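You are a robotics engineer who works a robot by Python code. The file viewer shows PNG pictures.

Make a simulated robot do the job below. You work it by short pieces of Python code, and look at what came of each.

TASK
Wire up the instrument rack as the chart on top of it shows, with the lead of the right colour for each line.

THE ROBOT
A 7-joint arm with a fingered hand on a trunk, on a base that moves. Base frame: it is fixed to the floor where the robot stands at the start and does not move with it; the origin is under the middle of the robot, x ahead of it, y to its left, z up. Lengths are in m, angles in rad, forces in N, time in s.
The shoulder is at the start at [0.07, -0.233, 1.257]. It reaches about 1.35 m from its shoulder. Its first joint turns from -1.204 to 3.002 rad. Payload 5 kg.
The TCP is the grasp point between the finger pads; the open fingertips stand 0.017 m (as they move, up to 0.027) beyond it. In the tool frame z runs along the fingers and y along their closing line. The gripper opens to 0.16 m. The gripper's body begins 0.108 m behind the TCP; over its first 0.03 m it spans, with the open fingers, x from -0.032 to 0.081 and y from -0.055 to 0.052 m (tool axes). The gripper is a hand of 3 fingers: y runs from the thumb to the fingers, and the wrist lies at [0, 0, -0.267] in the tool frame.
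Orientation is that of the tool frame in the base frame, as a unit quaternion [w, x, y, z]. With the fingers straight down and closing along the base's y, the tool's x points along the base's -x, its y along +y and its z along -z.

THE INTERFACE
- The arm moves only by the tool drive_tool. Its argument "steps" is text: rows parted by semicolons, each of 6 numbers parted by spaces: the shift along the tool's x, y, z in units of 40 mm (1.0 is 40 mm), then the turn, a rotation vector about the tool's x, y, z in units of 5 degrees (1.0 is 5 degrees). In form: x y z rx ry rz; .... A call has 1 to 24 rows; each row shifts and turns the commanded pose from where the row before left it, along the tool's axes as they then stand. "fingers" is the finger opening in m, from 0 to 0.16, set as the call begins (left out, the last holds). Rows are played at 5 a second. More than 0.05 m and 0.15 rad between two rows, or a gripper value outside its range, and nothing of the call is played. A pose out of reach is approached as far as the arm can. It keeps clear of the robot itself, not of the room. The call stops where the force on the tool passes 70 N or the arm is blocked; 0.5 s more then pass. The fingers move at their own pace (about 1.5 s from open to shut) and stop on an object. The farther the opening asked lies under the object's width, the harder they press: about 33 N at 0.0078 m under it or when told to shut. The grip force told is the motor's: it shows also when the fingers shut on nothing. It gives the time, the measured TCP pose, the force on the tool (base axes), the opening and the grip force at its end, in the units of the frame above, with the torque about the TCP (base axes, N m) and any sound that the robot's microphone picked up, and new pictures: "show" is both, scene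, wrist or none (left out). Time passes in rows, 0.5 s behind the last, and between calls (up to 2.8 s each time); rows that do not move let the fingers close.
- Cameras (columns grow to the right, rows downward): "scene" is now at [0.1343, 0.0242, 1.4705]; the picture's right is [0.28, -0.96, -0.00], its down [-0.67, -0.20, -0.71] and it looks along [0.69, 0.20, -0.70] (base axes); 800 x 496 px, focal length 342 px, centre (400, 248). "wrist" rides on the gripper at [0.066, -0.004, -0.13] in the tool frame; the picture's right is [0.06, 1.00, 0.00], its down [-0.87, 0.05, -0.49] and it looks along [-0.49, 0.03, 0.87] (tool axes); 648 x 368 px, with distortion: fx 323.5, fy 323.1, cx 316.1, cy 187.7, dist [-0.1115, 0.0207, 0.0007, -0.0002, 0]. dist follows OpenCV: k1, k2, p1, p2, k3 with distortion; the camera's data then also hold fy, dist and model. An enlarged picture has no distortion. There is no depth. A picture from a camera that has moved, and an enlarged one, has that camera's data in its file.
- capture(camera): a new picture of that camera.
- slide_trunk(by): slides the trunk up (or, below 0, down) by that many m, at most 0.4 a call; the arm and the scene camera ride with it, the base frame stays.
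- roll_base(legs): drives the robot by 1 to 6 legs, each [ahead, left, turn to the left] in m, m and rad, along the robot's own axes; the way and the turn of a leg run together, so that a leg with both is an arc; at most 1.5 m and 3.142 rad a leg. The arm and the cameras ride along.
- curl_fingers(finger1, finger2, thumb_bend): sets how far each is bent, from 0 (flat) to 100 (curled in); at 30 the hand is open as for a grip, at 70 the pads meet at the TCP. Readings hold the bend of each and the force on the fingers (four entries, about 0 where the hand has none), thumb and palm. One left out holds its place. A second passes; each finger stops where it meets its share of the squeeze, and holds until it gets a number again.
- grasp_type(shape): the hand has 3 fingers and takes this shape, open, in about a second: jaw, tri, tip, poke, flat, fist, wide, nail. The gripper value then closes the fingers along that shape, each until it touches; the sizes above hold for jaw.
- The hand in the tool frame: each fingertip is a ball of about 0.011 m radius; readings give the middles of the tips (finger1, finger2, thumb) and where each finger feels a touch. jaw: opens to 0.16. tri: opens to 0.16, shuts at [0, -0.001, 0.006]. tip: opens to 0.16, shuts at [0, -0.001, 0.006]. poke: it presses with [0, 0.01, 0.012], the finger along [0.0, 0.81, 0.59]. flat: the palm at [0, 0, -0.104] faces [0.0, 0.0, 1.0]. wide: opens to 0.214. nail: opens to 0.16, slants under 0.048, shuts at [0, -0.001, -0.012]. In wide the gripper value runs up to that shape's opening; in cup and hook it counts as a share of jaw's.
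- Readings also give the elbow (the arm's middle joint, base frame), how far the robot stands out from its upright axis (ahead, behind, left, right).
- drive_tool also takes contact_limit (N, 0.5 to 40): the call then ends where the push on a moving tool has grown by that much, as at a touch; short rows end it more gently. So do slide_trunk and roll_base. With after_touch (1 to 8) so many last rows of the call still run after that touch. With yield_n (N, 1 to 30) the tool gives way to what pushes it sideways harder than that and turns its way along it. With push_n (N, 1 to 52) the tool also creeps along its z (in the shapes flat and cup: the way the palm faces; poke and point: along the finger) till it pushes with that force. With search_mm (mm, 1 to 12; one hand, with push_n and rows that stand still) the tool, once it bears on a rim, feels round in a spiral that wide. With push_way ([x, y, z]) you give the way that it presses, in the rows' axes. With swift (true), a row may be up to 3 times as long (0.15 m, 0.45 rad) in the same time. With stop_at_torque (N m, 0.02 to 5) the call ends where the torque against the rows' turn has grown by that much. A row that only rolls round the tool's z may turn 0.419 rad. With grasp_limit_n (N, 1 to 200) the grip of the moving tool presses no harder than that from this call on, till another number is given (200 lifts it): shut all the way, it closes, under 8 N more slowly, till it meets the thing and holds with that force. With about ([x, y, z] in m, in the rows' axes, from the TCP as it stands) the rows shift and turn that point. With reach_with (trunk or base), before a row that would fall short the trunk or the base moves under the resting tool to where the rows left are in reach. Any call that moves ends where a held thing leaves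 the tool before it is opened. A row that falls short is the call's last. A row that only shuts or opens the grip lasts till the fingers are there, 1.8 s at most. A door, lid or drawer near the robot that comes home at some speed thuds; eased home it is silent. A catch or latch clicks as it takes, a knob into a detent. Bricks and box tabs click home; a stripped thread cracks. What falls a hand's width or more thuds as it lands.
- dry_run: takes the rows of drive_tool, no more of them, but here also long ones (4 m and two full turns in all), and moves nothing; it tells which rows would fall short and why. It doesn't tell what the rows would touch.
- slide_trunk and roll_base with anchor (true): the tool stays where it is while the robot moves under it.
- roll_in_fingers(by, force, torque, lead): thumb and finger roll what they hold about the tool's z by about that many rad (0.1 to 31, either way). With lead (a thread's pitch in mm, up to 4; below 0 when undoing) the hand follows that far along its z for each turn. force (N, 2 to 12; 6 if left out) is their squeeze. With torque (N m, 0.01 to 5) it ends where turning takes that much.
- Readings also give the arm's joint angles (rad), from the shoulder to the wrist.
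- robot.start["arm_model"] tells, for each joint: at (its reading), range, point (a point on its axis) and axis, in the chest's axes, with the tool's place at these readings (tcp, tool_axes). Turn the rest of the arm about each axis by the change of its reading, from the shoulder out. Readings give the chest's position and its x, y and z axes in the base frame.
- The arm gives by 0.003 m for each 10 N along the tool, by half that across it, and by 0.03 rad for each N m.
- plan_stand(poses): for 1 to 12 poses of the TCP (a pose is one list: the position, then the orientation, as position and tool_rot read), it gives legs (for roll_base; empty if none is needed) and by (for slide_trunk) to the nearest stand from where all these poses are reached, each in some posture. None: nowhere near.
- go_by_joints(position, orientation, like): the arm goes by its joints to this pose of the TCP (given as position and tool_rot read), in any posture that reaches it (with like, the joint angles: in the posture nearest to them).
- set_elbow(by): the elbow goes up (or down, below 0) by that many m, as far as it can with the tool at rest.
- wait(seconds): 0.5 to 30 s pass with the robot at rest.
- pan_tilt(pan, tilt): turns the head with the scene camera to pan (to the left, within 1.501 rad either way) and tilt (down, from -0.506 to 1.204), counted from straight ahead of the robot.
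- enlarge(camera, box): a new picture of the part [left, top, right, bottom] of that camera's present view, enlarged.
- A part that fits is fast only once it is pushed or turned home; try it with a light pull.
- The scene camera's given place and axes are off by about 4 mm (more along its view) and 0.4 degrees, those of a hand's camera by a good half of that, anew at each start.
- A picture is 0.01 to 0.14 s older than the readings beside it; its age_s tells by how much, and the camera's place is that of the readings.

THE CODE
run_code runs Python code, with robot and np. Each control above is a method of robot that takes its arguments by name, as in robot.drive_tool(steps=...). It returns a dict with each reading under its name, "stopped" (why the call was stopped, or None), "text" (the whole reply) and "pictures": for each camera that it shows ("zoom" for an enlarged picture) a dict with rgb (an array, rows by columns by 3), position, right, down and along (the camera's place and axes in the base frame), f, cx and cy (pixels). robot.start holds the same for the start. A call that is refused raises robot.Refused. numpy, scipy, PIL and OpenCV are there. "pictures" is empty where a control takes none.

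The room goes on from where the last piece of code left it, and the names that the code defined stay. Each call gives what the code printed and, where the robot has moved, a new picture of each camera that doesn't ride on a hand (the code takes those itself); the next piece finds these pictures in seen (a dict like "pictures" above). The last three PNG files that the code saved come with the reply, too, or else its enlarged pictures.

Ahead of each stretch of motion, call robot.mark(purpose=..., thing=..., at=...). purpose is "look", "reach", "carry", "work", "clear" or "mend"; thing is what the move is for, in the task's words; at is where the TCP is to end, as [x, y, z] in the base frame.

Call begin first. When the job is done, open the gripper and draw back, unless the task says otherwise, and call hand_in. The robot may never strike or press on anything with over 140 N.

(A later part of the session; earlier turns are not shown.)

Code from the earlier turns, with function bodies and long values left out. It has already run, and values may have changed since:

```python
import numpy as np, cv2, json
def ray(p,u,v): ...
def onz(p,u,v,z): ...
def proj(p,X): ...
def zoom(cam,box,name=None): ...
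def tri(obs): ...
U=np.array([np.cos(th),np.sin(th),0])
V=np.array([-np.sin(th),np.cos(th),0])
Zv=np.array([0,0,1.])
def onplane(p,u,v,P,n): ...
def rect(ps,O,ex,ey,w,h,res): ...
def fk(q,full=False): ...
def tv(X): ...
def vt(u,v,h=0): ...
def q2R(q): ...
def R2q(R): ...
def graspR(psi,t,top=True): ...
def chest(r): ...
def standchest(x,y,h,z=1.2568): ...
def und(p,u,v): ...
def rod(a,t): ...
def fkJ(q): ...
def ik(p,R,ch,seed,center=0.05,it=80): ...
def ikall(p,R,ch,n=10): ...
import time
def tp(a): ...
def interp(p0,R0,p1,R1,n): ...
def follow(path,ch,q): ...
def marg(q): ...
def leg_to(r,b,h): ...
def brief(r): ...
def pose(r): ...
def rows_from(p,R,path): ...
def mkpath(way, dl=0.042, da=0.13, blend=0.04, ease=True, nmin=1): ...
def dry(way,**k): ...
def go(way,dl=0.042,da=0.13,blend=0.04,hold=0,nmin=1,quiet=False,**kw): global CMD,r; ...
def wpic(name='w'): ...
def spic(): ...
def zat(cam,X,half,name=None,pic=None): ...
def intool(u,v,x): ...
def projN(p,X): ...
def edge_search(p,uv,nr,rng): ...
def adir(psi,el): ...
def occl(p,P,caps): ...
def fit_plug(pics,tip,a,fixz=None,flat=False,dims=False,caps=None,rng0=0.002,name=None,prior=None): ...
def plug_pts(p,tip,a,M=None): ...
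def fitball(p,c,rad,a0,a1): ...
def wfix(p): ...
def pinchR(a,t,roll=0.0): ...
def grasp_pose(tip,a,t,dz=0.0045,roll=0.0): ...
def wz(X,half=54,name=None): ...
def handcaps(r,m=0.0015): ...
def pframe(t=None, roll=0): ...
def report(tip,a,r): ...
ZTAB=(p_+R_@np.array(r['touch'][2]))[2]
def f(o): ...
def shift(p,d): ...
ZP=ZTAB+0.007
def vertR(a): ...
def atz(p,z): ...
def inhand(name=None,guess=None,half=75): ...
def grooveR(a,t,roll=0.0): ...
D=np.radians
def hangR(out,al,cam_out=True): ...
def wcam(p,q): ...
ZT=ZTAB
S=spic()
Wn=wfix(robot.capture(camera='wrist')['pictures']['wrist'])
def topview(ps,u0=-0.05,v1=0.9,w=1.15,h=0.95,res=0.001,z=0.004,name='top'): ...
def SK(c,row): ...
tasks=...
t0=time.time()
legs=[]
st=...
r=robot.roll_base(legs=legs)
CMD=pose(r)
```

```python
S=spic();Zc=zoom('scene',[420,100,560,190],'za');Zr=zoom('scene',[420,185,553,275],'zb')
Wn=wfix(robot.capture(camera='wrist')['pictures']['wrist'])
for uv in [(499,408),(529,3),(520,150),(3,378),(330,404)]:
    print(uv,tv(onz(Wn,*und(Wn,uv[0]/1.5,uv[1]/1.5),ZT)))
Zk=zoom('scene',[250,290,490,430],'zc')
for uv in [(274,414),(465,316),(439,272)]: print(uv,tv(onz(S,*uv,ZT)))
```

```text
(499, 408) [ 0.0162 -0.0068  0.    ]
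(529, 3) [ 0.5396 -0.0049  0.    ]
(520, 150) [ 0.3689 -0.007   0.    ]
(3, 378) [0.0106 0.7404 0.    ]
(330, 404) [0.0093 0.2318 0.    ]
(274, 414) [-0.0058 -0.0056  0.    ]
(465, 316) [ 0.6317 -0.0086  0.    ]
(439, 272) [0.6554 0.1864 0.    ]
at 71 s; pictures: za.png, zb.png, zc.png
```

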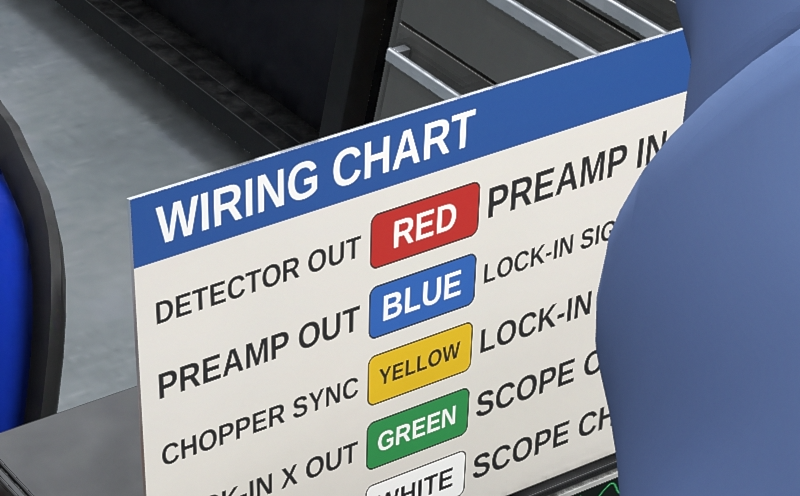

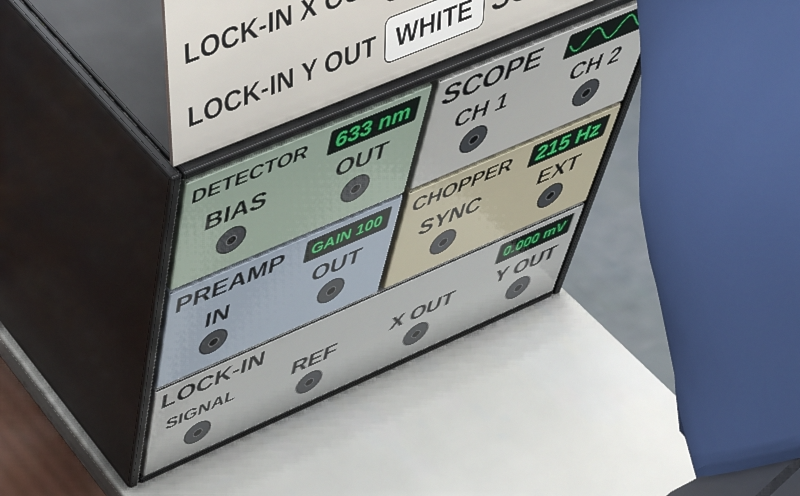

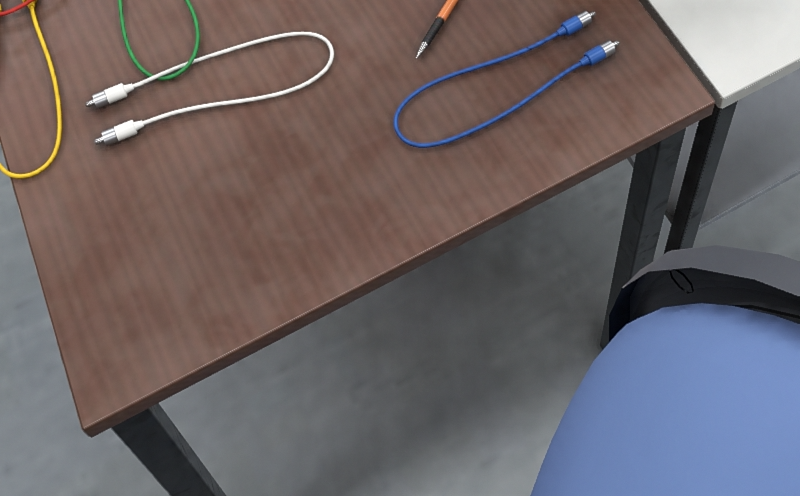

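```python
Zs=zoom('scene',[240,225,330,290])
cR=vt(0.257,0.47,0)
Rv=vertR(U)
robot.mark(purpose='mend',thing='red lead',at=list(map(float,cR)))
way=[(vt(0.27,0.40,0.16),grooveR(U,D(3))),(cR+0.07*Zv,Rv)]
d=dry(way+[(cR,Rv)])
if 'every row' in d['text']:
    go(way,fingers=0.022)
    w=wpic();Zq=wz(cR+0.007*Zv,110,'za')
```

```text
17 rows; dry: every row is in reach
fingertips at the last pose, as now bent (base frame): [[0.818, 0.257, 0.753], [0.79, 0.267, 0.752], [0.809, 0.275, 0.754]]
{'time': 74.4, 'stopped': None, 'position': [0.807, 0.2672, 0.8101], 'tool_rot': [0.003, 0.983, -0.181, 0.001], 'contact_force': [0.6, 0.0, 0.8], 'wrist_torque': [0.01, 0.03, 0.01], 'width': 0.0214, 'finger_force': 0.0, 'fingertips': [[0.0141, 0.0214, -0.0108], [-0.0155, 0.0208, -0.0115], [0.0001, -0.0224, -0.0137]], 'finger forces': [0.0, 0.0, 0.0, 0.1, 0.0, 0.0], 'joint angles': [1.365, 0.414, -2.164, 0.82, -0.927, 0.283, -0.757], 'robot x, y, heading': [0.3366, -0.63, 1.459], 'trunk travel left (down, up)': [-0.927, 0.013]}
EXTRA {"joints allow a turn about the tool's z of": [4.363, -2.443]}
err mm [1.5577 1.5843 0.6102] deg [-0.3589 -0.051  -0.166 ]
at 74 s; pictures: scene, w.png, za.png
```

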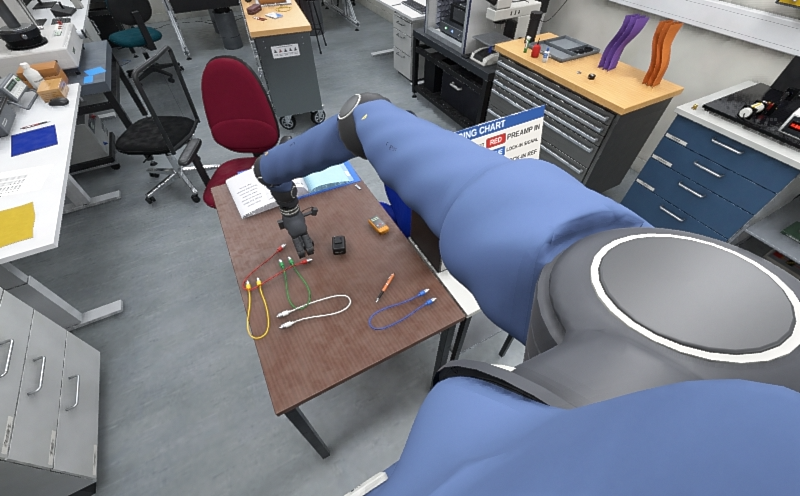

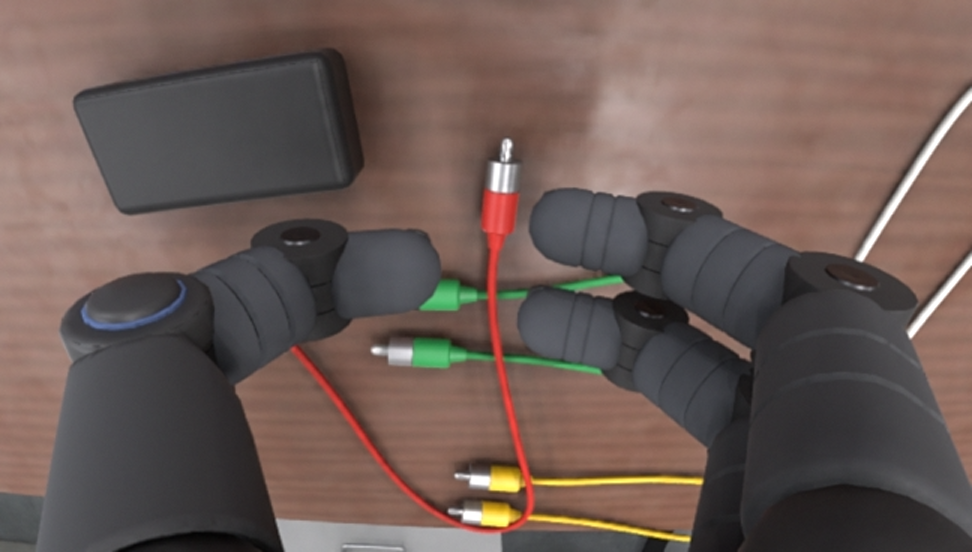

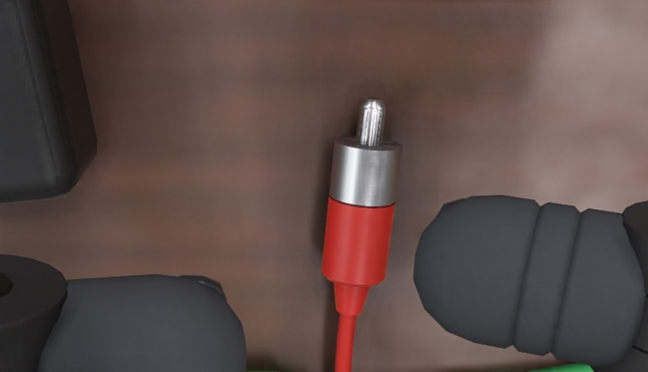

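```python
tN,aN=fit_plug([Zq],onz(Zq,374,99,ZP),U,flat=True,fixz=ZP,rng0=0.002,caps=handcaps(r,0),name='f1');print(tv(tN))
t_,a_=fit_plug([Zq],tN,aN,flat=True,rng0=0.001,caps=handcaps(r,0))
Wn=wfix(w)
Rv=vertR(aN);cN=tN-aN*0.023
for uv,h in [((363,160),0.003),((348,186),0.003),((335,182),0.02),((325,58),0.02)]:
    X=onz(Wn,*und(Wn,uv[0]/1.5,uv[1]/1.5),ZT+h);print(Rv.T@(X-cN))
```

```text
plug tip [0.8217 0.2502 0.7465] psi -22.1 el -0.0 n 45 med res px 0.41 
[0.2777 0.4613 0.007 ]
plug tip [0.8217 0.2502 0.7465] psi -22.0 el -0.0 n 45 med res px 0.40 
[ 0.0084 -0.0577  0.004 ]
[-0.0032 -0.0643  0.004 ]
[ 0.0039 -0.0652 -0.013 ]
[ 0.0487 -0.0671 -0.013 ]
at 74 s; pictures: f1.png
```

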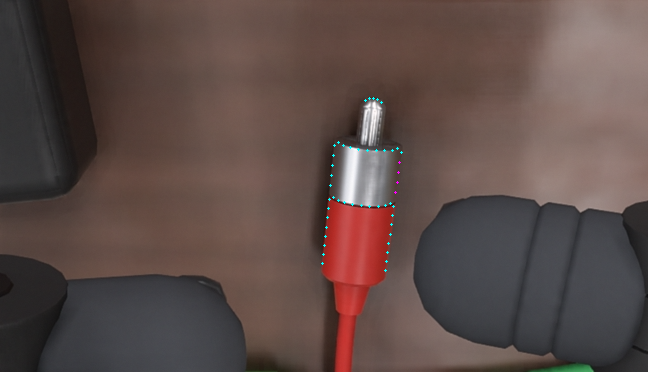

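```python
ZR=lambda n:'; '.join(['0 0 0 0 0 0']*n)
off=CMD[0]-pose(r)[0]
pb=atz(cN+Rv[:,1]*0.0015+off*0.7,ZTAB+0.001)
go([(pb+0.025*Zv,Rv),(pb,Rv)],dl=0.016,fingers=0.018,blend=0.01,quiet=True);report(tN,aN,r)
r=robot.drive_tool(steps=ZR(4),push_n=7);brief(r);report(tN,aN,r)
r=robot.drive_tool(steps=ZR(4),push_n=7,fingers=0.0,grasp_limit_n=14);brief(r);report(tN,aN,r)
CMD=(pose(r)[0],Rv)
robot.mark(purpose='carry',thing='red lead',at=list(map(float,vt(0.28,-0.06,-0.02))))
go([(CMD[0]+0.03*Zv,Rv)],dl=0.01)
Zq=wz(cN+0.03*Zv,100,'zb')
```

```text
f1 s 9.7 right 20.1 up 9.0 | f2 s 38.9 right 21.1 up 7.1 | th s 25.1 right -20.2 up 10.6 | 
{'time': 78.0, 'stopped': None, 'position': [0.7991, 0.2562, 0.7378], 'tool_rot': [-0.001, 0.982, -0.191, 0.001], 'contact_force': [-1.2, -0.7, 5.9], 'wrist_torque': [-0.01, 0.07, -0.05], 'width': 0.0192, 'finger_force': 0.1, 'fingertips': [[0.0149, 0.0188, -0.0128], [-0.0156, 0.0199, -0.0115], [-0.0003, -0.0215, -0.0145]], 'finger forces': [1.9, 2.1, 0.1, 0.0, 2.8, 0.0], 'joint angles': [1.255, 0.347, -2.164, 0.67, -0.867, 0.302, -0.766], 'robot x, y, heading': [0.3366, -0.63, 1.459], 'trunk travel left (down, up)': [-0.927, 0.013]}
EXTRA {'mean force': [-0.75, -0.48, 4.55], 'touch': [[0.0151, 0.0194, -0.0025], [-0.0151, 0.0198, -0.0019], [-0.0006, -0.0214, -0.002]], "joints allow a turn about the tool's z of": [6.283, -2.443]}
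f1 s 8.3 right 21.7 up 4.1 | f2 s 38.8 right 22.8 up 2.7 | th s 23.6 right -18.6 up 5.9 | 
{'time': 79.1, 'stopped': None, 'position': [0.7992, 0.2574, 0.7367], 'tool_rot': [0.0, 0.982, -0.191, 0.001], 'contact_force': [-1.1, -1.1, 4.5], 'wrist_torque': [-0.06, 0.01, -0.01], 'width': 0.0116, 'finger_force': 14.3, 'fingertips': [[0.0149, 0.0142, -0.0126], [-0.0148, 0.015, -0.0131], [0.0002, -0.0159, -0.0146]], 'finger forces': [5.8, 6.5, 0.1, 0.0, 9.4, 0.0], 'joint angles': [1.255, 0.347, -2.166, 0.668, -0.869, 0.302, -0.766], 'robot x, y, heading': [0.3366, -0.63, 1.459], 'trunk travel left (down, up)': [-0.927, 0.013]}
EXTRA {'mean force': [-0.76, -0.94, 6.51], 'touch': [[0.0153, 0.0085, -0.0079], [-0.0143, 0.009, -0.0089], [-0.0004, -0.0079, -0.0107]], "joints allow a turn about the tool's z of": [6.283, -2.443]}
f1 s 8.7 right 15.9 up 2.8 | f2 s 38.4 right 16.8 up 3.3 | th s 23.4 right -14.1 up 4.8 | 
{'time': 80.6, 'stopped': None, 'position': [0.7997, 0.2566, 0.7658], 'tool_rot': [-0.001, 0.982, -0.191, 0.001], 'contact_force': [-0.3, 0.0, -1.2], 'wrist_torque': [0.03, 0.03, -0.01], 'width': 0.0094, 'finger_force': 14.3, 'fingertips': [[0.0149, 0.0142, -0.0121], [-0.0143, 0.0154, -0.0122], [0.0001, -0.0161, -0.0138]], 'finger forces': [4.5, 4.8, 0.0, 0.0, 9.4, 0.1], 'joint angles': [1.302, 0.391, -2.147, 0.768, -0.895, 0.264, -0.749], 'robot x, y, heading': [0.3366, -0.63, 1.459], 'trunk travel left (down, up)': [-0.927, 0.013]}
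EXTRA {'touch': [[0.0153, 0.0061, -0.0102], [-0.0139, 0.0064, -0.01], [-0.0007, -0.0074, -0.0113]], "joints allow a turn about the tool's z of": [6.283, -2.443]}
err mm [ 0.5 -0.8 -0.9] deg [ 0.0905 -0.1344  0.0541]
at 81 s; pictures: scene, zb.png
```

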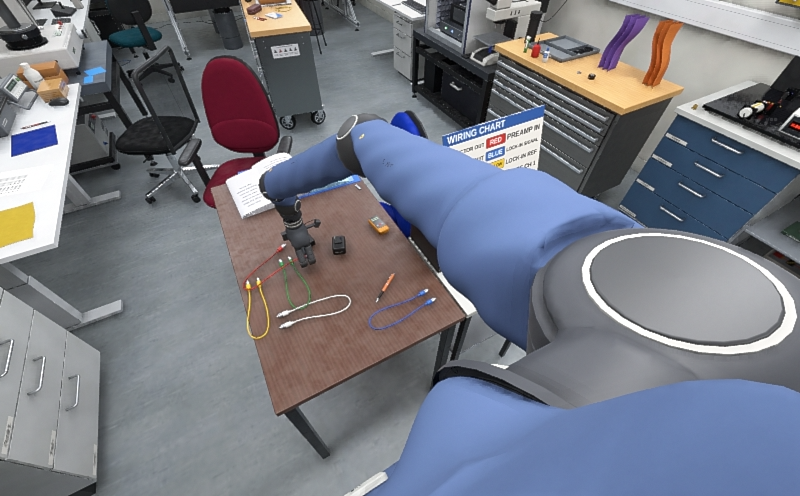

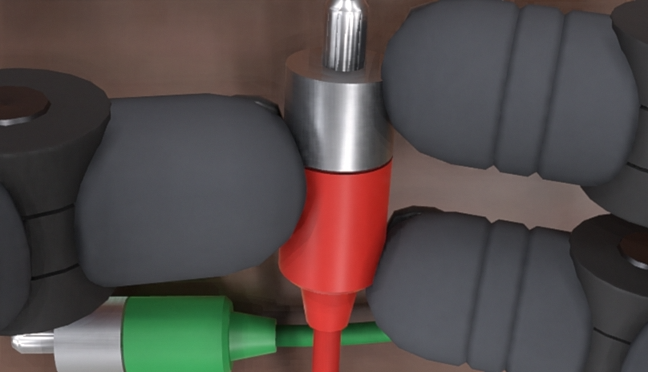

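```python
way=[(vt(0.21,0.51,0.26),vertR(adir(tp(-15),0))),(vt(0.23,0.47,0.48),vertR(adir(tp(-50),0))),(vt(0.28,0.31,0.49),vertR(-V))]
d=dry(way)
o=follow(mkpath([CMD]+way),chest(r),np.array(r['joint angles']));print(max(e for _,e in o),o[-1],marg(o[-1][0]))
```

```text
18 rows; dry: every row is in reach
fingertips at the last pose, as now bent (base frame): [[0.751, 0.099, 1.241], [0.761, 0.127, 1.241], [0.785, 0.102, 1.243]]
4.1209269927761607e-16 (array([ 1.9791,  0.7996, -2.0806,  1.743 , -1.3191,  0.2364,  1.152 ]), np.float64(2.3310209731965713e-16)) 0.14701315771256396
at 81 s; pictures: scene
```

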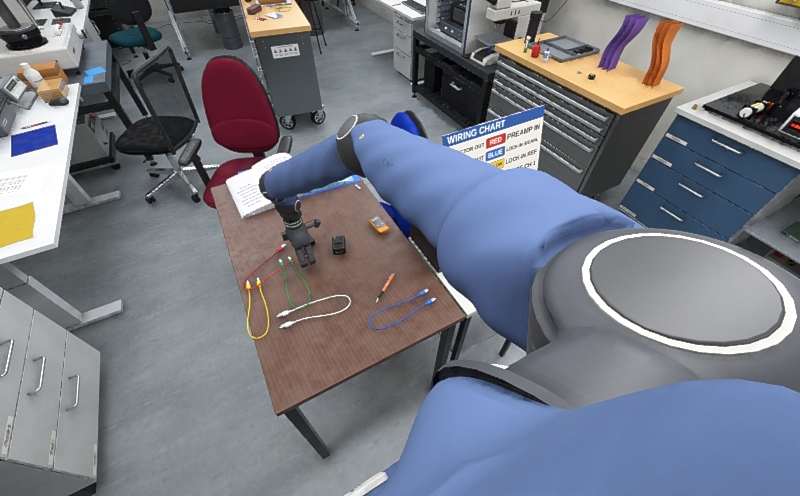

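```python
go(way,dl=0.028,da=0.09,blend=0.06)
w=wpic();Zs=zoom('scene',[180,90,460,330],'za')
```

```text
{'time': 86.9, 'stopped': None, 'position': [0.7697, 0.1074, 1.2296], 'tool_rot': [-0.001, -0.568, 0.823, 0.001], 'contact_force': [0.6, -0.2, -1.1], 'wrist_torque': [0.01, 0.01, -0.02], 'width': 0.0084, 'finger_force': 13.9, 'fingertips': [[0.0149, 0.0142, -0.0121], [-0.0143, 0.0154, -0.0122], [0.0001, -0.0161, -0.0138]], 'finger forces': [5.2, 4.8, 0.0, 0.1, 10.6, 0.0], 'joint angles': [1.981, 0.805, -2.073, 1.749, -1.323, 0.236, 1.154], 'robot x, y, heading': [0.3366, -0.63, 1.459], 'trunk travel left (down, up)': [-0.927, 0.013]}
EXTRA {'touch': [[0.0142, 0.0059, -0.01], [-0.014, 0.0074, -0.0099], [0.0004, -0.0069, -0.0113]], "joints allow a turn about the tool's z of": [1.745, -4.189]}
err mm [-0.7015 -0.4147  0.1102] deg [ 0.0291  0.1594 -0.0764]
at 88 s; pictures: scene, w.png, za.png
```

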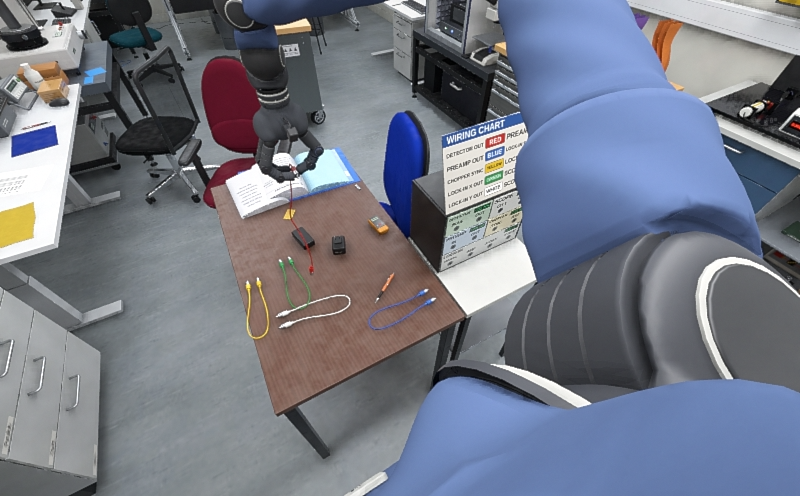

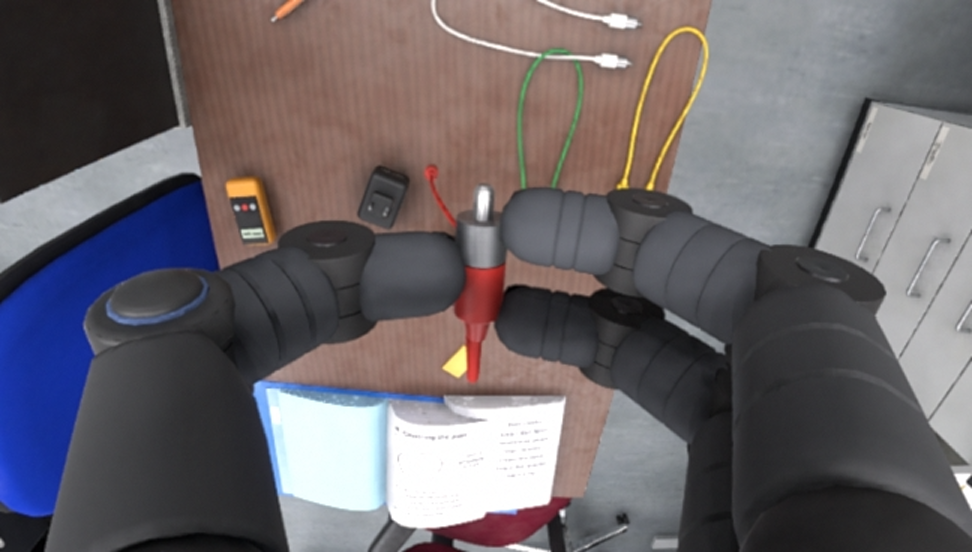

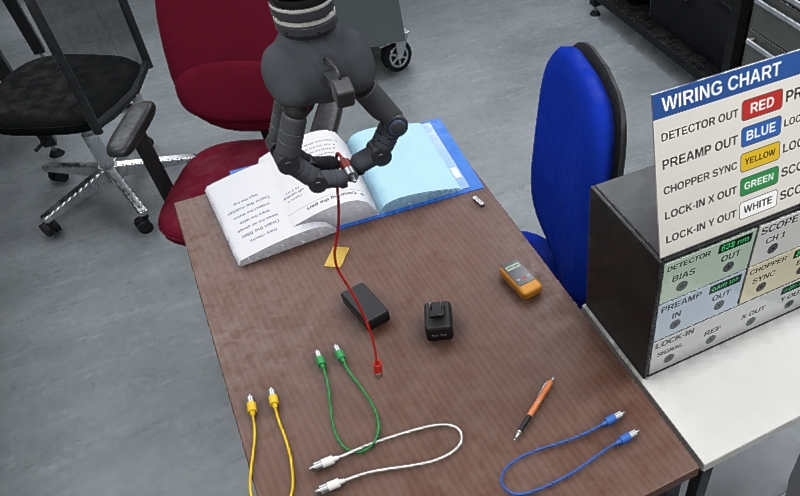

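```python
Wn=wfix(w)
B,e=tri([(Zs,378,368),(Wn,*und(Wn,431/1.5,172/1.5))]);print(tv(B),e,tv(CMD[0]))
Zb=zat('scene',B,67,'za');Zc=zat('scene',CMD[0]-0.03*Zv,67,'zb');Zd=wz(B,54,'zc')
```

```text
[ 0.2864  0.4383 -0.0057] [43.1, 43.1] [0.28 0.31 0.49]
at 93 s; pictures: za.png, zb.png, zc.png
```

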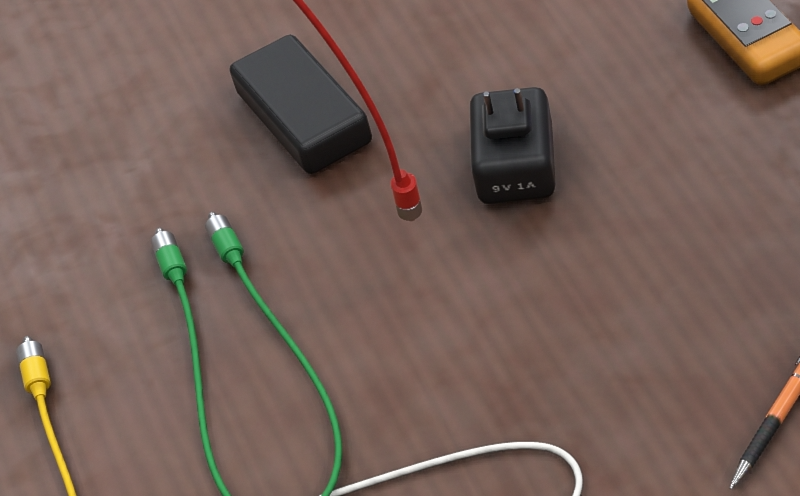

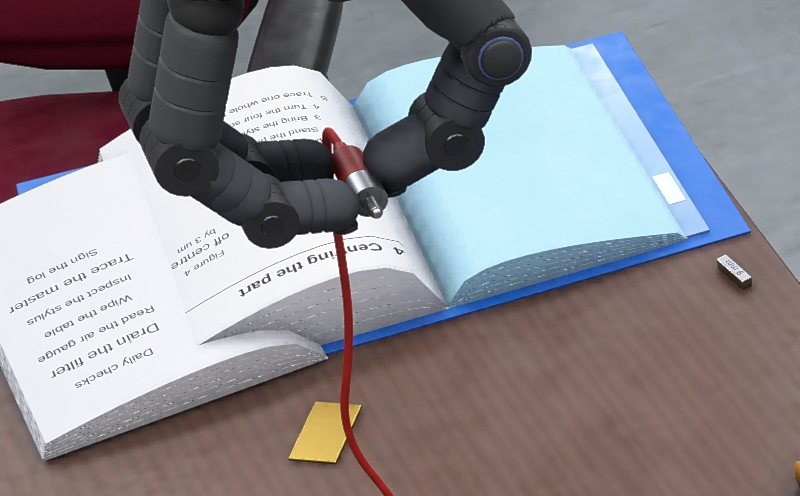

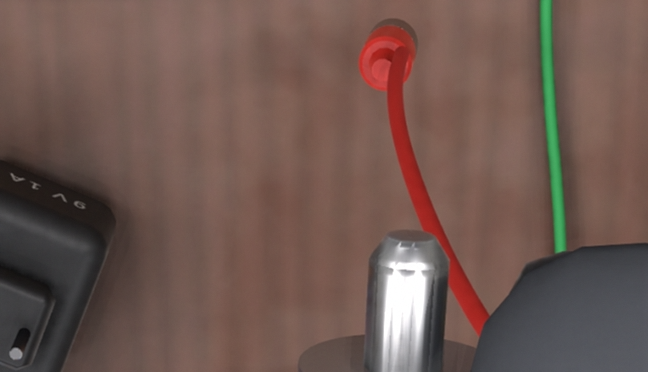

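```python
VE=-0.006
PC=np.array([0,-0.001,-0.0085])   # plug centre in the nail grip, tool frame
def atplug(c,R): return (c-R@PC,R)
uE=0.27
way=[atplug(vt(uE,0.31,0.43),vertR(-V)),atplug(vt(uE,0.17,0.30),vertR(-V)),atplug(vt(uE,0.02,0.12),vertR(-V)),atplug(vt(uE,VE-0.07,0.015),hangR(-V,D(15)))]
fin=[atplug(vt(uE,VE-0.068,-0.03),hangR(-V,D(35))),atplug(vt(uE,VE-0.047,-0.062),hangR(-V,D(50)))]
d=dry(way+fin)
if 'every row' in d['text']:
    go(way,dl=0.03,da=0.09,blend=0.06)
    w=wpic();Zs=zoom('scene',[220,220,520,440],'za')
```

```text
21 rows; dry: would fall short: row 20 (row 20: joint 3, 5 at its end (1 is at the shoulder); short by 0.011 m and 0.087 rad; another posture of the arm reaches the last pose; with reach_with the robot looks for a place from which the rows are in reach)
fingertips at the last pose, as now bent (base frame): [[0.614, -0.235, 0.667], [0.62, -0.216, 0.69], [0.645, -0.238, 0.68]]
at 96 s; pictures: scene
```

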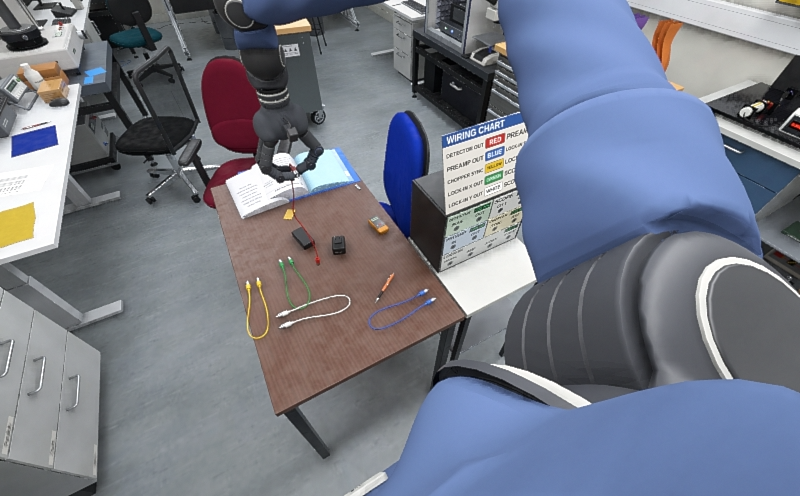

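```python
go(way,dl=0.03,da=0.09,blend=0.06)
w=wpic();Zs=zoom('scene',[220,220,520,440],'za');print(tv(r['elbow']))
for al in (35,40,45,50):
    dry([fin[0],atplug(vt(uE,VE-0.05,-0.058),hangR(-V,D(al)))])
```

```text
{'time': 101.6, 'stopped': None, 'position': [0.6237, -0.2485, 0.7454], 'tool_rot': [0.106, -0.562, 0.817, 0.075], 'contact_force': [-0.2, 0.3, -0.2], 'wrist_torque': [-0.02, 0.02, 0.02], 'width': 0.0084, 'finger_force': 13.7, 'fingertips': [[0.0149, 0.0142, -0.0121], [-0.0148, 0.0135, -0.0125], [0.0001, -0.0161, -0.0138]], 'finger forces': [4.9, 5.0, 0.1, 0.0, 10.7, 0.0], 'joint angles': [1.052, 0.799, -2.175, 2.103, -0.684, -1.026, 1.262], 'robot x, y, heading': [0.3366, -0.63, 1.459], 'trunk travel left (down, up)': [-0.927, 0.013]}
EXTRA {'touch': [[0.0152, 0.006, -0.0099], [-0.0138, 0.0077, -0.0095], [0.0003, -0.0071, -0.0104]], "joints allow a turn about the tool's z of": [4.887, -4.538]}
err mm [-0.748  -1.1795 -0.8795] deg [-0.0063  0.2111 -0.2275]
[0.6267 0.0208 0.5738]
5 rows; dry: every row is in reach
fingertips at the last pose, as now bent (base frame): [[0.612, -0.239, 0.675], [0.621, -0.216, 0.692], [0.644, -0.239, 0.685]]
5 rows; dry: every row is in reach
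fingertips at the last pose, as now bent (base frame): [[0.613, -0.239, 0.673], [0.621, -0.217, 0.693], [0.644, -0.24, 0.684]]
6 rows; dry: every row is in reach
fingertips at the last pose, as now bent (base frame): [[0.613, -0.238, 0.672], [0.62, -0.218, 0.693], [0.644, -0.24, 0.684]]
6 rows; dry: every row is in reach
fingertips at the last pose, as now bent (base frame): [[0.613, -0.237, 0.671], [0.62, -0.219, 0.694], [0.644, -0.24, 0.684]]
at 102 s; pictures: scene, w.png, za.png
```

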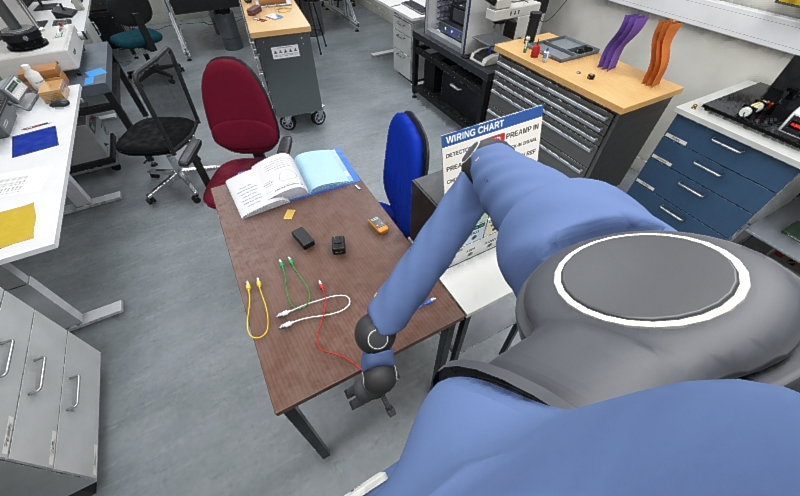

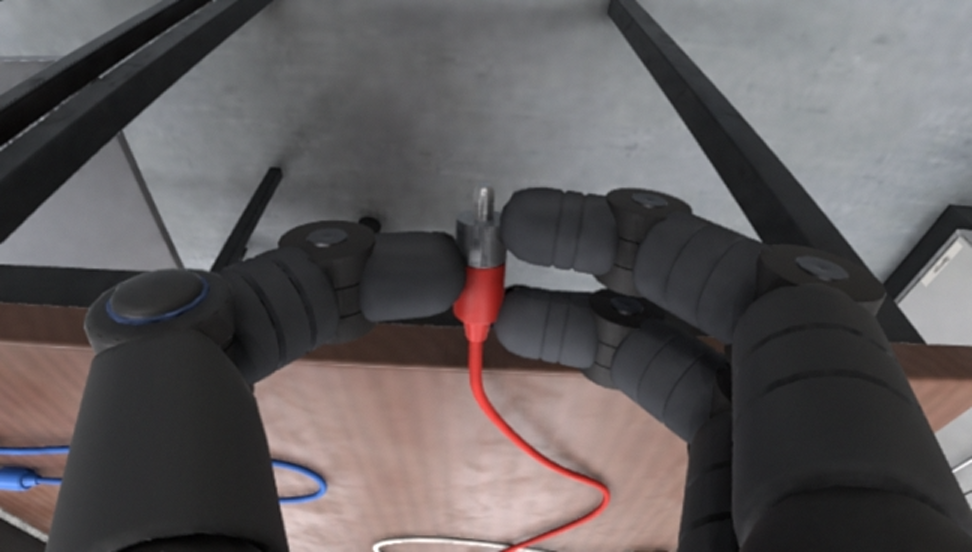

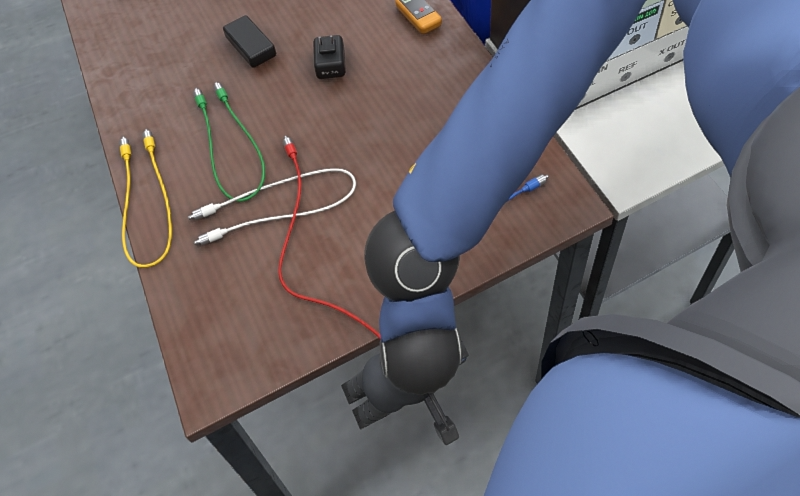

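```python
TG=D(68);RHO=D(20)
qn=np.array(r['joint angles'])
uR=0.55
seq=[(vt(0.33,-0.02,0.05),vertR(adir(tp(-50),0))),(vt(uR,0.009,0.03),vertR(U)),(vt(uR,0.009,0.0),vertR(U)),(vt(uR-0.01,0.0,0.04),grooveR(U,D(30),D(8))),(vt(uR,-0.008,0.01),grooveR(U,TG,RHO)),
     (vt(uR,-0.06,0.15),grooveR(adir(tp(45),0),TG,D(10))),(vt(0.69,0.0,0.2),grooveR(V,TG)),(SK(0,1)-0.03*V,grooveR(V,TG))]
for (u,v,h,dz) in [(0.135,-0.534,104,0),(0.0,-0.47,90,0),(-0.05,-0.47,85,0),(-0.05,-0.47,85,-0.12),(-0.1,-0.43,85,0),(-0.1,-0.43,85,-0.12),(0.0,-0.43,80,-0.1),(-0.05,-0.43,95,-0.1)]:
    b=vt(u,v);ch=standchest(b[0],b[1],tp(h),1.536+dz);q,e=ik(*CMD,ch,qn,center=0.02,it=40);o=[round(e,3)];a=CMD
    for k,wp in enumerate(seq):
        f=follow(mkpath([a,wp]),ch,q);q=f[-1][0];a=wp;o.append(round(marg(q),2) if max(x for _,x in f)<0.002 else None)
        if k==4:qs=q
    oo=[]
    for k in ('yel','wht','s32','s30'):
        s=ikall(*tasks[k],ch,6);oo.append(round(float(s[0][0]),2) if s else None)
    print((u,v,h,dz),o,oo,qs)
```

```text
(0.135, -0.534, 104, 0) [np.float64(0.0), 0.38, 0.62, 0.66, 0.04, None, None, None, None] [0.32, 0.39, 0.49, 0.57] [ 1.1464  0.4214 -2.5656  1.5317 -1.4661 -0.4158  0.4919]
(0.0, -0.47, 90, 0) [np.float64(0.0), 0.39, 0.57, 0.61, 0.13, None, None, None, None] [0.35, 0.35, 0.63, 0.63] [ 1.1394  0.4538 -2.5656  1.5195 -1.4661 -0.6792  0.3333]
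(-0.05, -0.47, 85, 0) [np.float64(0.0), 0.39, 0.53, 0.57, 0.23, None, None, None, None] [0.27, 0.34, 0.62, 0.21] [ 1.1429  0.4425 -2.5656  1.4653 -1.4661 -0.7643  0.2466]
(-0.05, -0.47, 85, -0.12) [np.float64(0.0), 0.24, 0.38, 0.42, 0.03, None, None, None, None] [0.41, 0.23, 0.61, 0.68] [ 1.3835  0.6022 -2.5656  1.7732 -1.4661 -0.7674  0.1937]
(-0.1, -0.43, 85, 0) [np.float64(0.0), 0.45, 0.58, 0.61, 0.41, 0.12, 0.0, None, None] [0.49, 0.34, 0.67, None] [ 0.2512  0.8908 -1.1256  1.6054 -0.7657 -1.8905 -1.2148]
(-0.1, -0.43, 85, -0.12) [np.float64(0.0), 0.27, 0.42, 0.46, 0.1, None, None, None, None] [0.42, 0.24, 0.4, 0.65] [ 1.3559  0.7274 -2.5656  1.8021 -1.4661 -0.9075  0.1622]
(0.0, -0.43, 80, -0.1) [np.float64(0.0), 0.24, 0.38, 0.42, 0.03, None, None, None, None] [0.3, 0.21, 0.42, 0.67] [ 1.3638  0.4495 -2.5656  1.7901 -1.4661 -0.6924  0.2599]
(-0.05, -0.43, 95, -0.1) [np.float64(0.0), 0.26, 0.55, 0.59, 0.09, None, None, None, None] [0.43, 0.25, 0.41, 0.67] [ 1.2723  0.7833 -2.5656  1.8191 -1.4661 -0.8094  0.3206]
at 102 s; pictures: none, as the robot has not moved
```

```python
tk={'sw58':(vt(0.58,-0.008,0.01),grooveR(U,TG,RHO)),'sw75':(vt(0.75,-0.008,0.01),grooveR(U,TG,RHO)),'sw95':(vt(0.95,-0.008,0.01),grooveR(U,TG,RHO)),'set95':(vt(0.95,0.01,0.0),vertR(U)),
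    's00':tasks['s00'],'s30':tasks['s30'],'s32':tasks['s32'],'yel':tasks['yel'],'grn':(vt(0.2,0.49,0),vertR(V)),'hang':(vt(0.96,-0.03,-0.28),hangR(-V,D(25)))}
t0=time.time();print(list(tk))
for (u,v,h,z) in [(0.135,-0.534,104,1.536),(0.135,-0.534,104,1.42),(0.0,-0.47,90,1.5),(-0.1,-0.43,85,1.4),(-0.15,-0.42,80,1.35),(-0.15,-0.42,90,1.35),(-0.2,-0.38,80,1.3),(-0.1,-0.45,90,1.25)]:
    b=vt(u,v);ch=standchest(b[0],b[1],tp(h),z);o=[]
    for k,(p,R) in tk.items():
        s=ikall(p,R,ch,10);o.append(round(float(s[0][0]),2) if s else None)
        if k in('sw58','sw95') and s and (u in(0.135,-0.15)):
            for x in s[:3]:print('     ',k,round(x[0],2),x[1],tv(x[2]))
    print((u,v,h,z),o)
print(time.time()-t0)
```

```text
['sw58', 'sw75', 'sw95', 'set95', 's00', 's30', 's32', 'yel', 'grn', 'hang']
      sw58 0.1 [-0.0856 -0.3021  0.3925  1.5513  1.248  -0.0592  2.0736] [ 0.1995 -0.4602  0.2557]
      sw95 0.53 [ 0.0769  1.1404 -0.9994  1.3743 -0.8196 -1.4807 -0.988 ] [ 0.8184 -0.2532  0.5363]
      sw95 0.47 [-0.0865  0.069   0.7259  1.3679  0.8608 -0.3077  2.1971] [ 0.4121 -0.4161  0.2382]
      sw95 0.31 [ 0.6741 -0.0905  2.0102  1.4341 -0.1331  0.0089  1.2631] [ 0.2473 -0.0878  0.3489]
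(0.135, -0.534, 104, 1.536) [0.1, 0.27, 0.53, 0.88, 0.51, 0.57, 0.49, 0.32, 0.46, 0.37]
      sw58 0.07 [-0.1078 -0.3322  0.344   1.833   1.3079 -0.1075  1.825 ] [ 0.1848 -0.475   0.1454]
      sw95 0.39 [-0.417   1.1756 -0.2895  1.6439 -0.8565 -1.6203 -1.1998] [ 0.859  -0.3453  0.4594]
      sw95 0.36 [-0.0053 -0.0368  0.9025  1.6506  0.7938 -0.3793  1.891 ] [ 0.3491 -0.39    0.1188]
      sw95 0.31 [-0.2656  0.2635  0.4476  1.6058  1.1539 -0.652   2.1837] [ 0.5289 -0.478   0.1527]
(0.135, -0.534, 104, 1.42) [0.07, 0.22, 0.39, 0.8, 0.49, 0.52, 0.44, 0.41, 0.45, 0.94]
(0.0, -0.47, 90, 1.5) [0.24, 0.28, 0.68, 0.68, 0.6, 0.69, 0.63, 0.42, 0.4, None]
(-0.1, -0.43, 85, 1.4) [0.28, 0.48, 0.77, 0.48, 0.51, 0.71, 0.4, 0.41, 0.43, None]
      sw58 0.33 [-0.1363 -0.0709  0.263   1.9175  1.0646 -0.4344  1.7406] [ 0.0554 -0.4284  0.0504]
      sw58 0.1 [ 0.1531  1.0902 -0.8196  1.9435 -0.6975 -1.9059 -1.5605] [ 0.5817 -0.4115  0.3344]
      sw58 0.0 [ 1.2594 -0.4014  2.4674  1.9447 -0.6815 -0.2977  0.9081] [-0.0175  0.1235  0.4237]
      sw95 0.75 [ 0.0667  0.3511  0.5597  1.3869  0.578  -0.5635  2.134 ] [ 0.3122 -0.3655  0.0941]
      sw95 0.71 [ 0.979   1.3364 -1.8593  1.4154 -0.1681 -1.1631 -1.769 ] [ 0.6444 -0.3595  0.5101]
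      sw95 0.53 [ 0.3062  0.1239  0.9611  1.4047  0.3787 -0.4043  1.7179] [ 0.223  -0.2269  0.0905]
(-0.15, -0.42, 80, 1.35) [0.33, 0.51, 0.75, 0.42, 0.47, 0.56, 0.58, 0.39, 0.39, None]
      sw58 0.32 [-0.1986 -0.0806  0.4449  1.9648  1.0486 -0.4664  1.7817] [ 0.0546 -0.4298  0.0542]
      sw58 0.11 [-0.2845  1.1435 -0.4246  1.99   -0.6472 -1.8922 -1.5283] [ 0.5886 -0.3897  0.3642]
      sw58 0.03 [ 1.0815 -0.3757  2.2785  1.9975 -0.4745 -0.3005  1.0846] [-0.0956  0.1056  0.3407]
      sw95 0.86 [ 0.0458  1.4834 -0.9948  1.4482 -0.1396 -1.1489 -1.7159] [ 0.6407 -0.3298  0.5315]
      sw95 0.8 [ 0.7676  1.4906 -1.7704  1.4452 -0.2341 -1.1379 -1.5591] [ 0.6408 -0.3026  0.547 ]
      sw95 0.55 [ 0.7885  0.1453  1.8473  1.4494 -0.0893 -0.367   1.058 ] [0.2009 0.0303 0.217 ]
(-0.15, -0.42, 90, 1.35) [0.32, 0.52, 0.86, 0.45, 0.49, 0.61, 0.37, 0.39, 0.42, None]
(-0.2, -0.38, 80, 1.3) [0.37, 0.59, 0.92, 0.36, 0.45, 0.52, 0.34, 0.37, 0.41, None]
(-0.1, -0.45, 90, 1.25) [0.23, 0.39, 0.78, 0.26, 0.45, 0.4, 0.35, 0.34, 0.35, 0.78]
27.430484294891357
at 102 s; pictures: none, as the robot has not moved
```

```python
seed=np.array([0.15,1.09,-0.82,1.9,-0.7,-1.7,-1.5])
for (u,v,h,z) in [(0.135,-0.534,104,1.536),(0.0,-0.47,90,1.536),(-0.1,-0.45,85,1.536),(-0.1,-0.45,85,1.42),(-0.18,-0.42,85,1.536),(-0.18,-0.42,85,1.42),(-0.25,-0.36,80,1.42),(-0.25,-0.36,80,1.53)]:
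    b=vt(u,v);ch=standchest(b[0],b[1],tp(h),z);o=[]
    for dg in (0,10,20,30):
        q,e=ik(vt(0.58,-0.008,0.01),grooveR(adir(tp(dg),0),TG,RHO),ch,seed,center=0.04,it=80);o.append(round(marg(q),2) if e<0.001 else None)
        if dg==10:qs=q
    oo=[]
    for k in ('yel','s32','s30'):
        s=ikall(*tasks[k],ch,8);oo.append(round(float(s[0][0]),2) if s else None)
    s=ikall(vt(0.85,-0.03,-0.26),hangR(-V,D(25)),ch,8);oo.append(round(float(s[0][0]),2) if s else None)
    print((u,v,h,z),o,oo,qs)
```

```text
(0.135, -0.534, 104, 1.536) [None, None, 0.03, 0.07] [0.32, 0.49, 0.57, 0.9] [ 0.3107  0.9075 -1.4082  1.7082 -0.0003 -2.0071 -1.6692]
(0.0, -0.47, 90, 1.536) [0.06, 0.12, 0.16, 0.17] [0.35, 0.63, 0.63, 0.55] [ 0.3889  0.9288 -1.429   1.68   -0.5232 -1.888  -1.3163]
(-0.1, -0.45, 85, 1.536) [0.2, 0.26, 0.31, 0.21] [0.43, 0.68, None, None] [ 0.5611  0.9658 -1.6157  1.6102 -0.7238 -1.7457 -1.1054]
(-0.1, -0.45, 85, 1.42) [0.09, 0.17, 0.21, 0.21] [0.42, 0.64, 0.59, 0.72] [ 0.4506  1.1254 -1.3704  1.8802 -0.6376 -1.8391 -1.3515]
(-0.18, -0.42, 85, 1.536) [0.32, 0.39, 0.21, None] [0.49, 0.35, None, None] [ 0.7147  1.014  -1.8671  1.5617 -0.8252 -1.6151 -0.8789]
(-0.18, -0.42, 85, 1.42) [0.22, 0.29, 0.32, 0.02] [0.45, 0.7, None, 0.21] [ 0.5892  1.2097 -1.5588  1.8312 -0.8085 -1.7143 -1.0996]
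(-0.25, -0.36, 80, 1.42) [0.34, 0.41, None, None] [0.46, 0.41, None, None] [ 1.025   1.1498 -2.1219  1.7699 -1.045  -1.5992 -0.7052]
(-0.25, -0.36, 80, 1.53) [0.43, 0.26, None, None] [0.5, None, None, None] [ 0.9803  0.9619 -2.3008  1.5443 -0.7696 -1.5026 -0.7561]
at 102 s; pictures: none, as the robot has not moved
```

```python
TB=D(65)
tk2={'blu':(vt(0.55,0.095,0.015),pinchR(U,TB)),'push':(vt(0.60,-0.008,0.01),grooveR(U,TG,RHO))}
tk3={'redB':(vt(0.25,0.33,0.015),pinchR(V,TB)),'yel':(vt(0.035,0.45,0.015),pinchR(adir(tp(85),0),TB)),'grn':(vt(0.17,0.49,0.015),pinchR(V,TB)),'wht':(vt(0.11,0.25,0.015),pinchR(-U,TB)),'s00':tasks['s00'],'s20':(SK(2,0)-0.02*V,grooveR(V,TG)),'s30':tasks['s30']}
print(list(tk2),list(tk3))
for (u,v,h,z) in [(-0.1,-0.45,85,1.536),(-0.15,-0.43,85,1.536),(-0.2,-0.40,85,1.536),(-0.2,-0.40,95,1.536),(-0.2,-0.40,75,1.536),(-0.2,-0.40,85,1.46),(-0.25,-0.36,85,1.5),(-0.15,-0.43,100,1.5)]:
    b=vt(u,v);ch=standchest(b[0],b[1],tp(h),z);o=[]
    for k,(p,R) in tk2.items():
        q,e=ik(p,R,ch,seed,center=0.04,it=80);o.append(round(marg(q),2) if e<0.001 else None)
    oo=[]
    for k,(p,R) in tk3.items():
        s=ikall(p,R,ch,8);oo.append(round(float(s[0][0]),2) if s else None)
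    print((u,v,h,z),o,oo)
```

```text
['blu', 'push'] ['redB', 'yel', 'grn', 'wht', 's00', 's20', 's30']
(-0.1, -0.45, 85, 1.536) [0.16, 0.23] [1.02, 0.65, 0.79, 0.76, 0.62, 0.63, None]
(-0.15, -0.43, 85, 1.536) [0.23, 0.31] [1.01, 0.73, 0.86, 0.75, 0.64, 0.32, None]
(-0.2, -0.4, 85, 1.536) [0.31, 0.39] [0.98, 0.82, 0.95, 0.74, 0.65, None, None]
(-0.2, -0.4, 95, 1.536) [0.32, 0.4] [0.92, 0.86, 0.98, 0.91, 0.61, None, None]
(-0.2, -0.4, 75, 1.536) [0.33, 0.4] [1.05, 0.69, 0.79, 0.65, 0.82, None, None]
(-0.2, -0.4, 85, 1.46) [0.2, 0.32] [0.82, 0.89, 1.03, 0.74, 0.49, 0.49, None]
(-0.25, -0.36, 85, 1.5) [0.35, 0.45] [0.89, 0.94, 1.02, 0.74, 0.6, None, None]
(-0.15, -0.43, 100, 1.5) [0.19, 0.3] [0.84, 0.8, 0.94, 1.01, 0.52, 0.39, None]
at 102 s; pictures: none, as the robot has not moved
```

```python
Rs=vertR(adir(tp(-75),0));ps=vt(0.25,0.055,0.0)
robot.mark(purpose='carry',thing='red lead',at=list(map(float,ps)))
go([(vt(0.265,-0.03,0.025),vertR(adir(tp(-85),0))),(ps+0.015*Zv,Rs),(ps+0.001*Zv,Rs)],dl=0.025,blend=0.015)
robot.mark(purpose='clear',thing='red lead',at=list(map(float,ps+0.1*Zv)))
go([(CMD[0]+0.001*Zv,Rs)],fingers=0.035,nmin=2,quiet=True)
go([(ps+0.05*Zv,Rs),(vt(0.33,0.04,0.14),vertR(adir(tp(-35),0)))],quiet=True)
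r=robot.grasp_type(shape='tip')
robot.mark(purpose='reach',thing='blue lead',at=list(map(float,vt(0.55,0.095,0.012))))
L=leg_to(r,vt(-0.11,-0.45),tp(88));print(L)
r=robot.roll_base(legs=[L],anchor=True);brief(r);CMD=pose(r);print(tv(r['robot x, y, heading'][:2]+[0]),tv(CMD[0]),tv(r['elbow']))
w=wpic()
```

```text
{'time': 103.4, 'stopped': None, 'position': [0.6511, -0.1201, 0.7391], 'tool_rot': [-0.003, -0.67, 0.742, -0.003], 'contact_force': [0.0, 0.0, -0.1], 'wrist_torque': [0.0, 0.0, -0.02], 'width': 0.0084, 'finger_force': 13.6, 'fingertips': [[0.0149, 0.0142, -0.0121], [-0.0148, 0.0135, -0.0125], [0.0001, -0.0161, -0.0138]], 'finger forces': [4.9, 5.1, 0.0, 0.1, 10.5, 0.1], 'joint angles': [1.197, 0.744, -2.089, 1.82, -0.867, -0.442, 0.983], 'robot x, y, heading': [0.3366, -0.63, 1.459], 'trunk travel left (down, up)': [-0.927, 0.013]}
EXTRA {'touch': [[0.015, 0.0063, -0.0099], [-0.014, 0.0069, -0.0107], [0.0005, -0.0068, -0.0111]], "joints allow a turn about the tool's z of": [2.094, -4.014]}
err mm [-1.1021  0.0193 -1.3898] deg [-0.4857  0.0242 -0.1381]
[0.10964703526378583, 0.2354418045688064, -0.2843934134078161]
{'time': 113.8, 'stopped': None, 'position': [0.7247, -0.1618, 0.8778], 'tool_rot': [0.0, 0.885, -0.465, 0.0], 'contact_force': [-0.1, 0.0, 0.2], 'wrist_torque': [0.04, -0.01, 0.03], 'width': 0.1598, 'finger_force': 0.1, 'fingertips': [[0.0152, 0.0896, 0.0078], [-0.0143, 0.091, 0.006], [0.0003, -0.0922, 0.0048]], 'finger forces': [0.0, 0.0, 0.1, 0.0, 0.1, 0.1], 'joint angles': [1.478, 1.119, -2.215, 2.058, -0.922, -0.36, -0.162], 'robot x, y, heading': [0.1389, -0.468, 1.175], 'trunk travel left (down, up)': [-0.929, 0.011]}
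[-0.1072 -0.4519 -0.7395] [0.3326 0.0416 0.1383] [ 0.6304 -0.1351  0.7507]
at 114 s; pictures: scene, w.png
```

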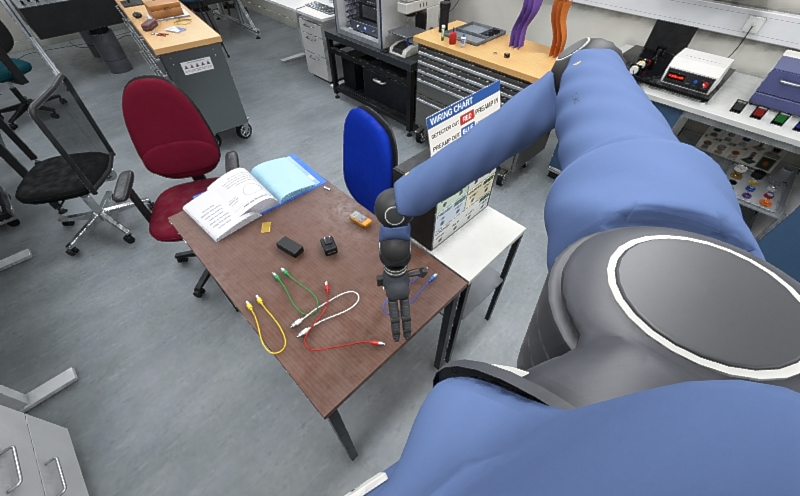

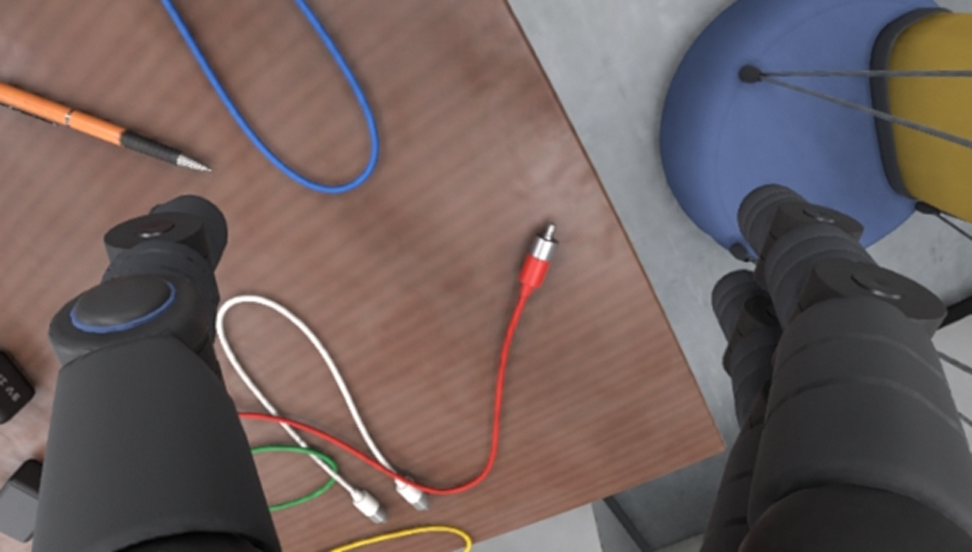

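```python
TB=D(67);ROLL=D(3);SG=0.031
Zs=zoom('scene',[380,240,480,320])
tB=vt(0.583,0.088,0.007);aB=U.copy()
pg,Rg=grasp_pose(tB,aB,TB,dz=0.005,roll=ROLL)
way=[(pg+0.045*Zv,Rg)]
d=dry(way+[(pg,Rg),(vt(0.56,-0.008,0.012),grooveR(U,TG,RHO))])
o=follow(mkpath([CMD]+way),chest(r),np.array(r['joint angles']));print(max(e for _,e in o),o[-1],marg(o[-1][0]))
```

```text
19 rows; dry: would fall short: row 11, 12, 15, 16, 17, 18 (row 11: joint 3, 5 at its end (1 is at the shoulder); short by 0.008 m and 0.07 rad; another posture of the arm reaches the last pose; with reach_with the robot looks for a place from which the rows are in reach)
fingertips at the last pose, as now bent (base frame): [[0.9, -0.375, 0.731], [0.892, -0.363, 0.705], [0.955, -0.208, 0.781]]
0.037202848714406454 (array([ 1.2665,  0.5304, -2.5656,  1.4514, -1.4661, -0.6408, -0.5832]), np.float64(0.037202848714406454)) 0.0
at 114 s; pictures: scene, 198_zoom.png
```

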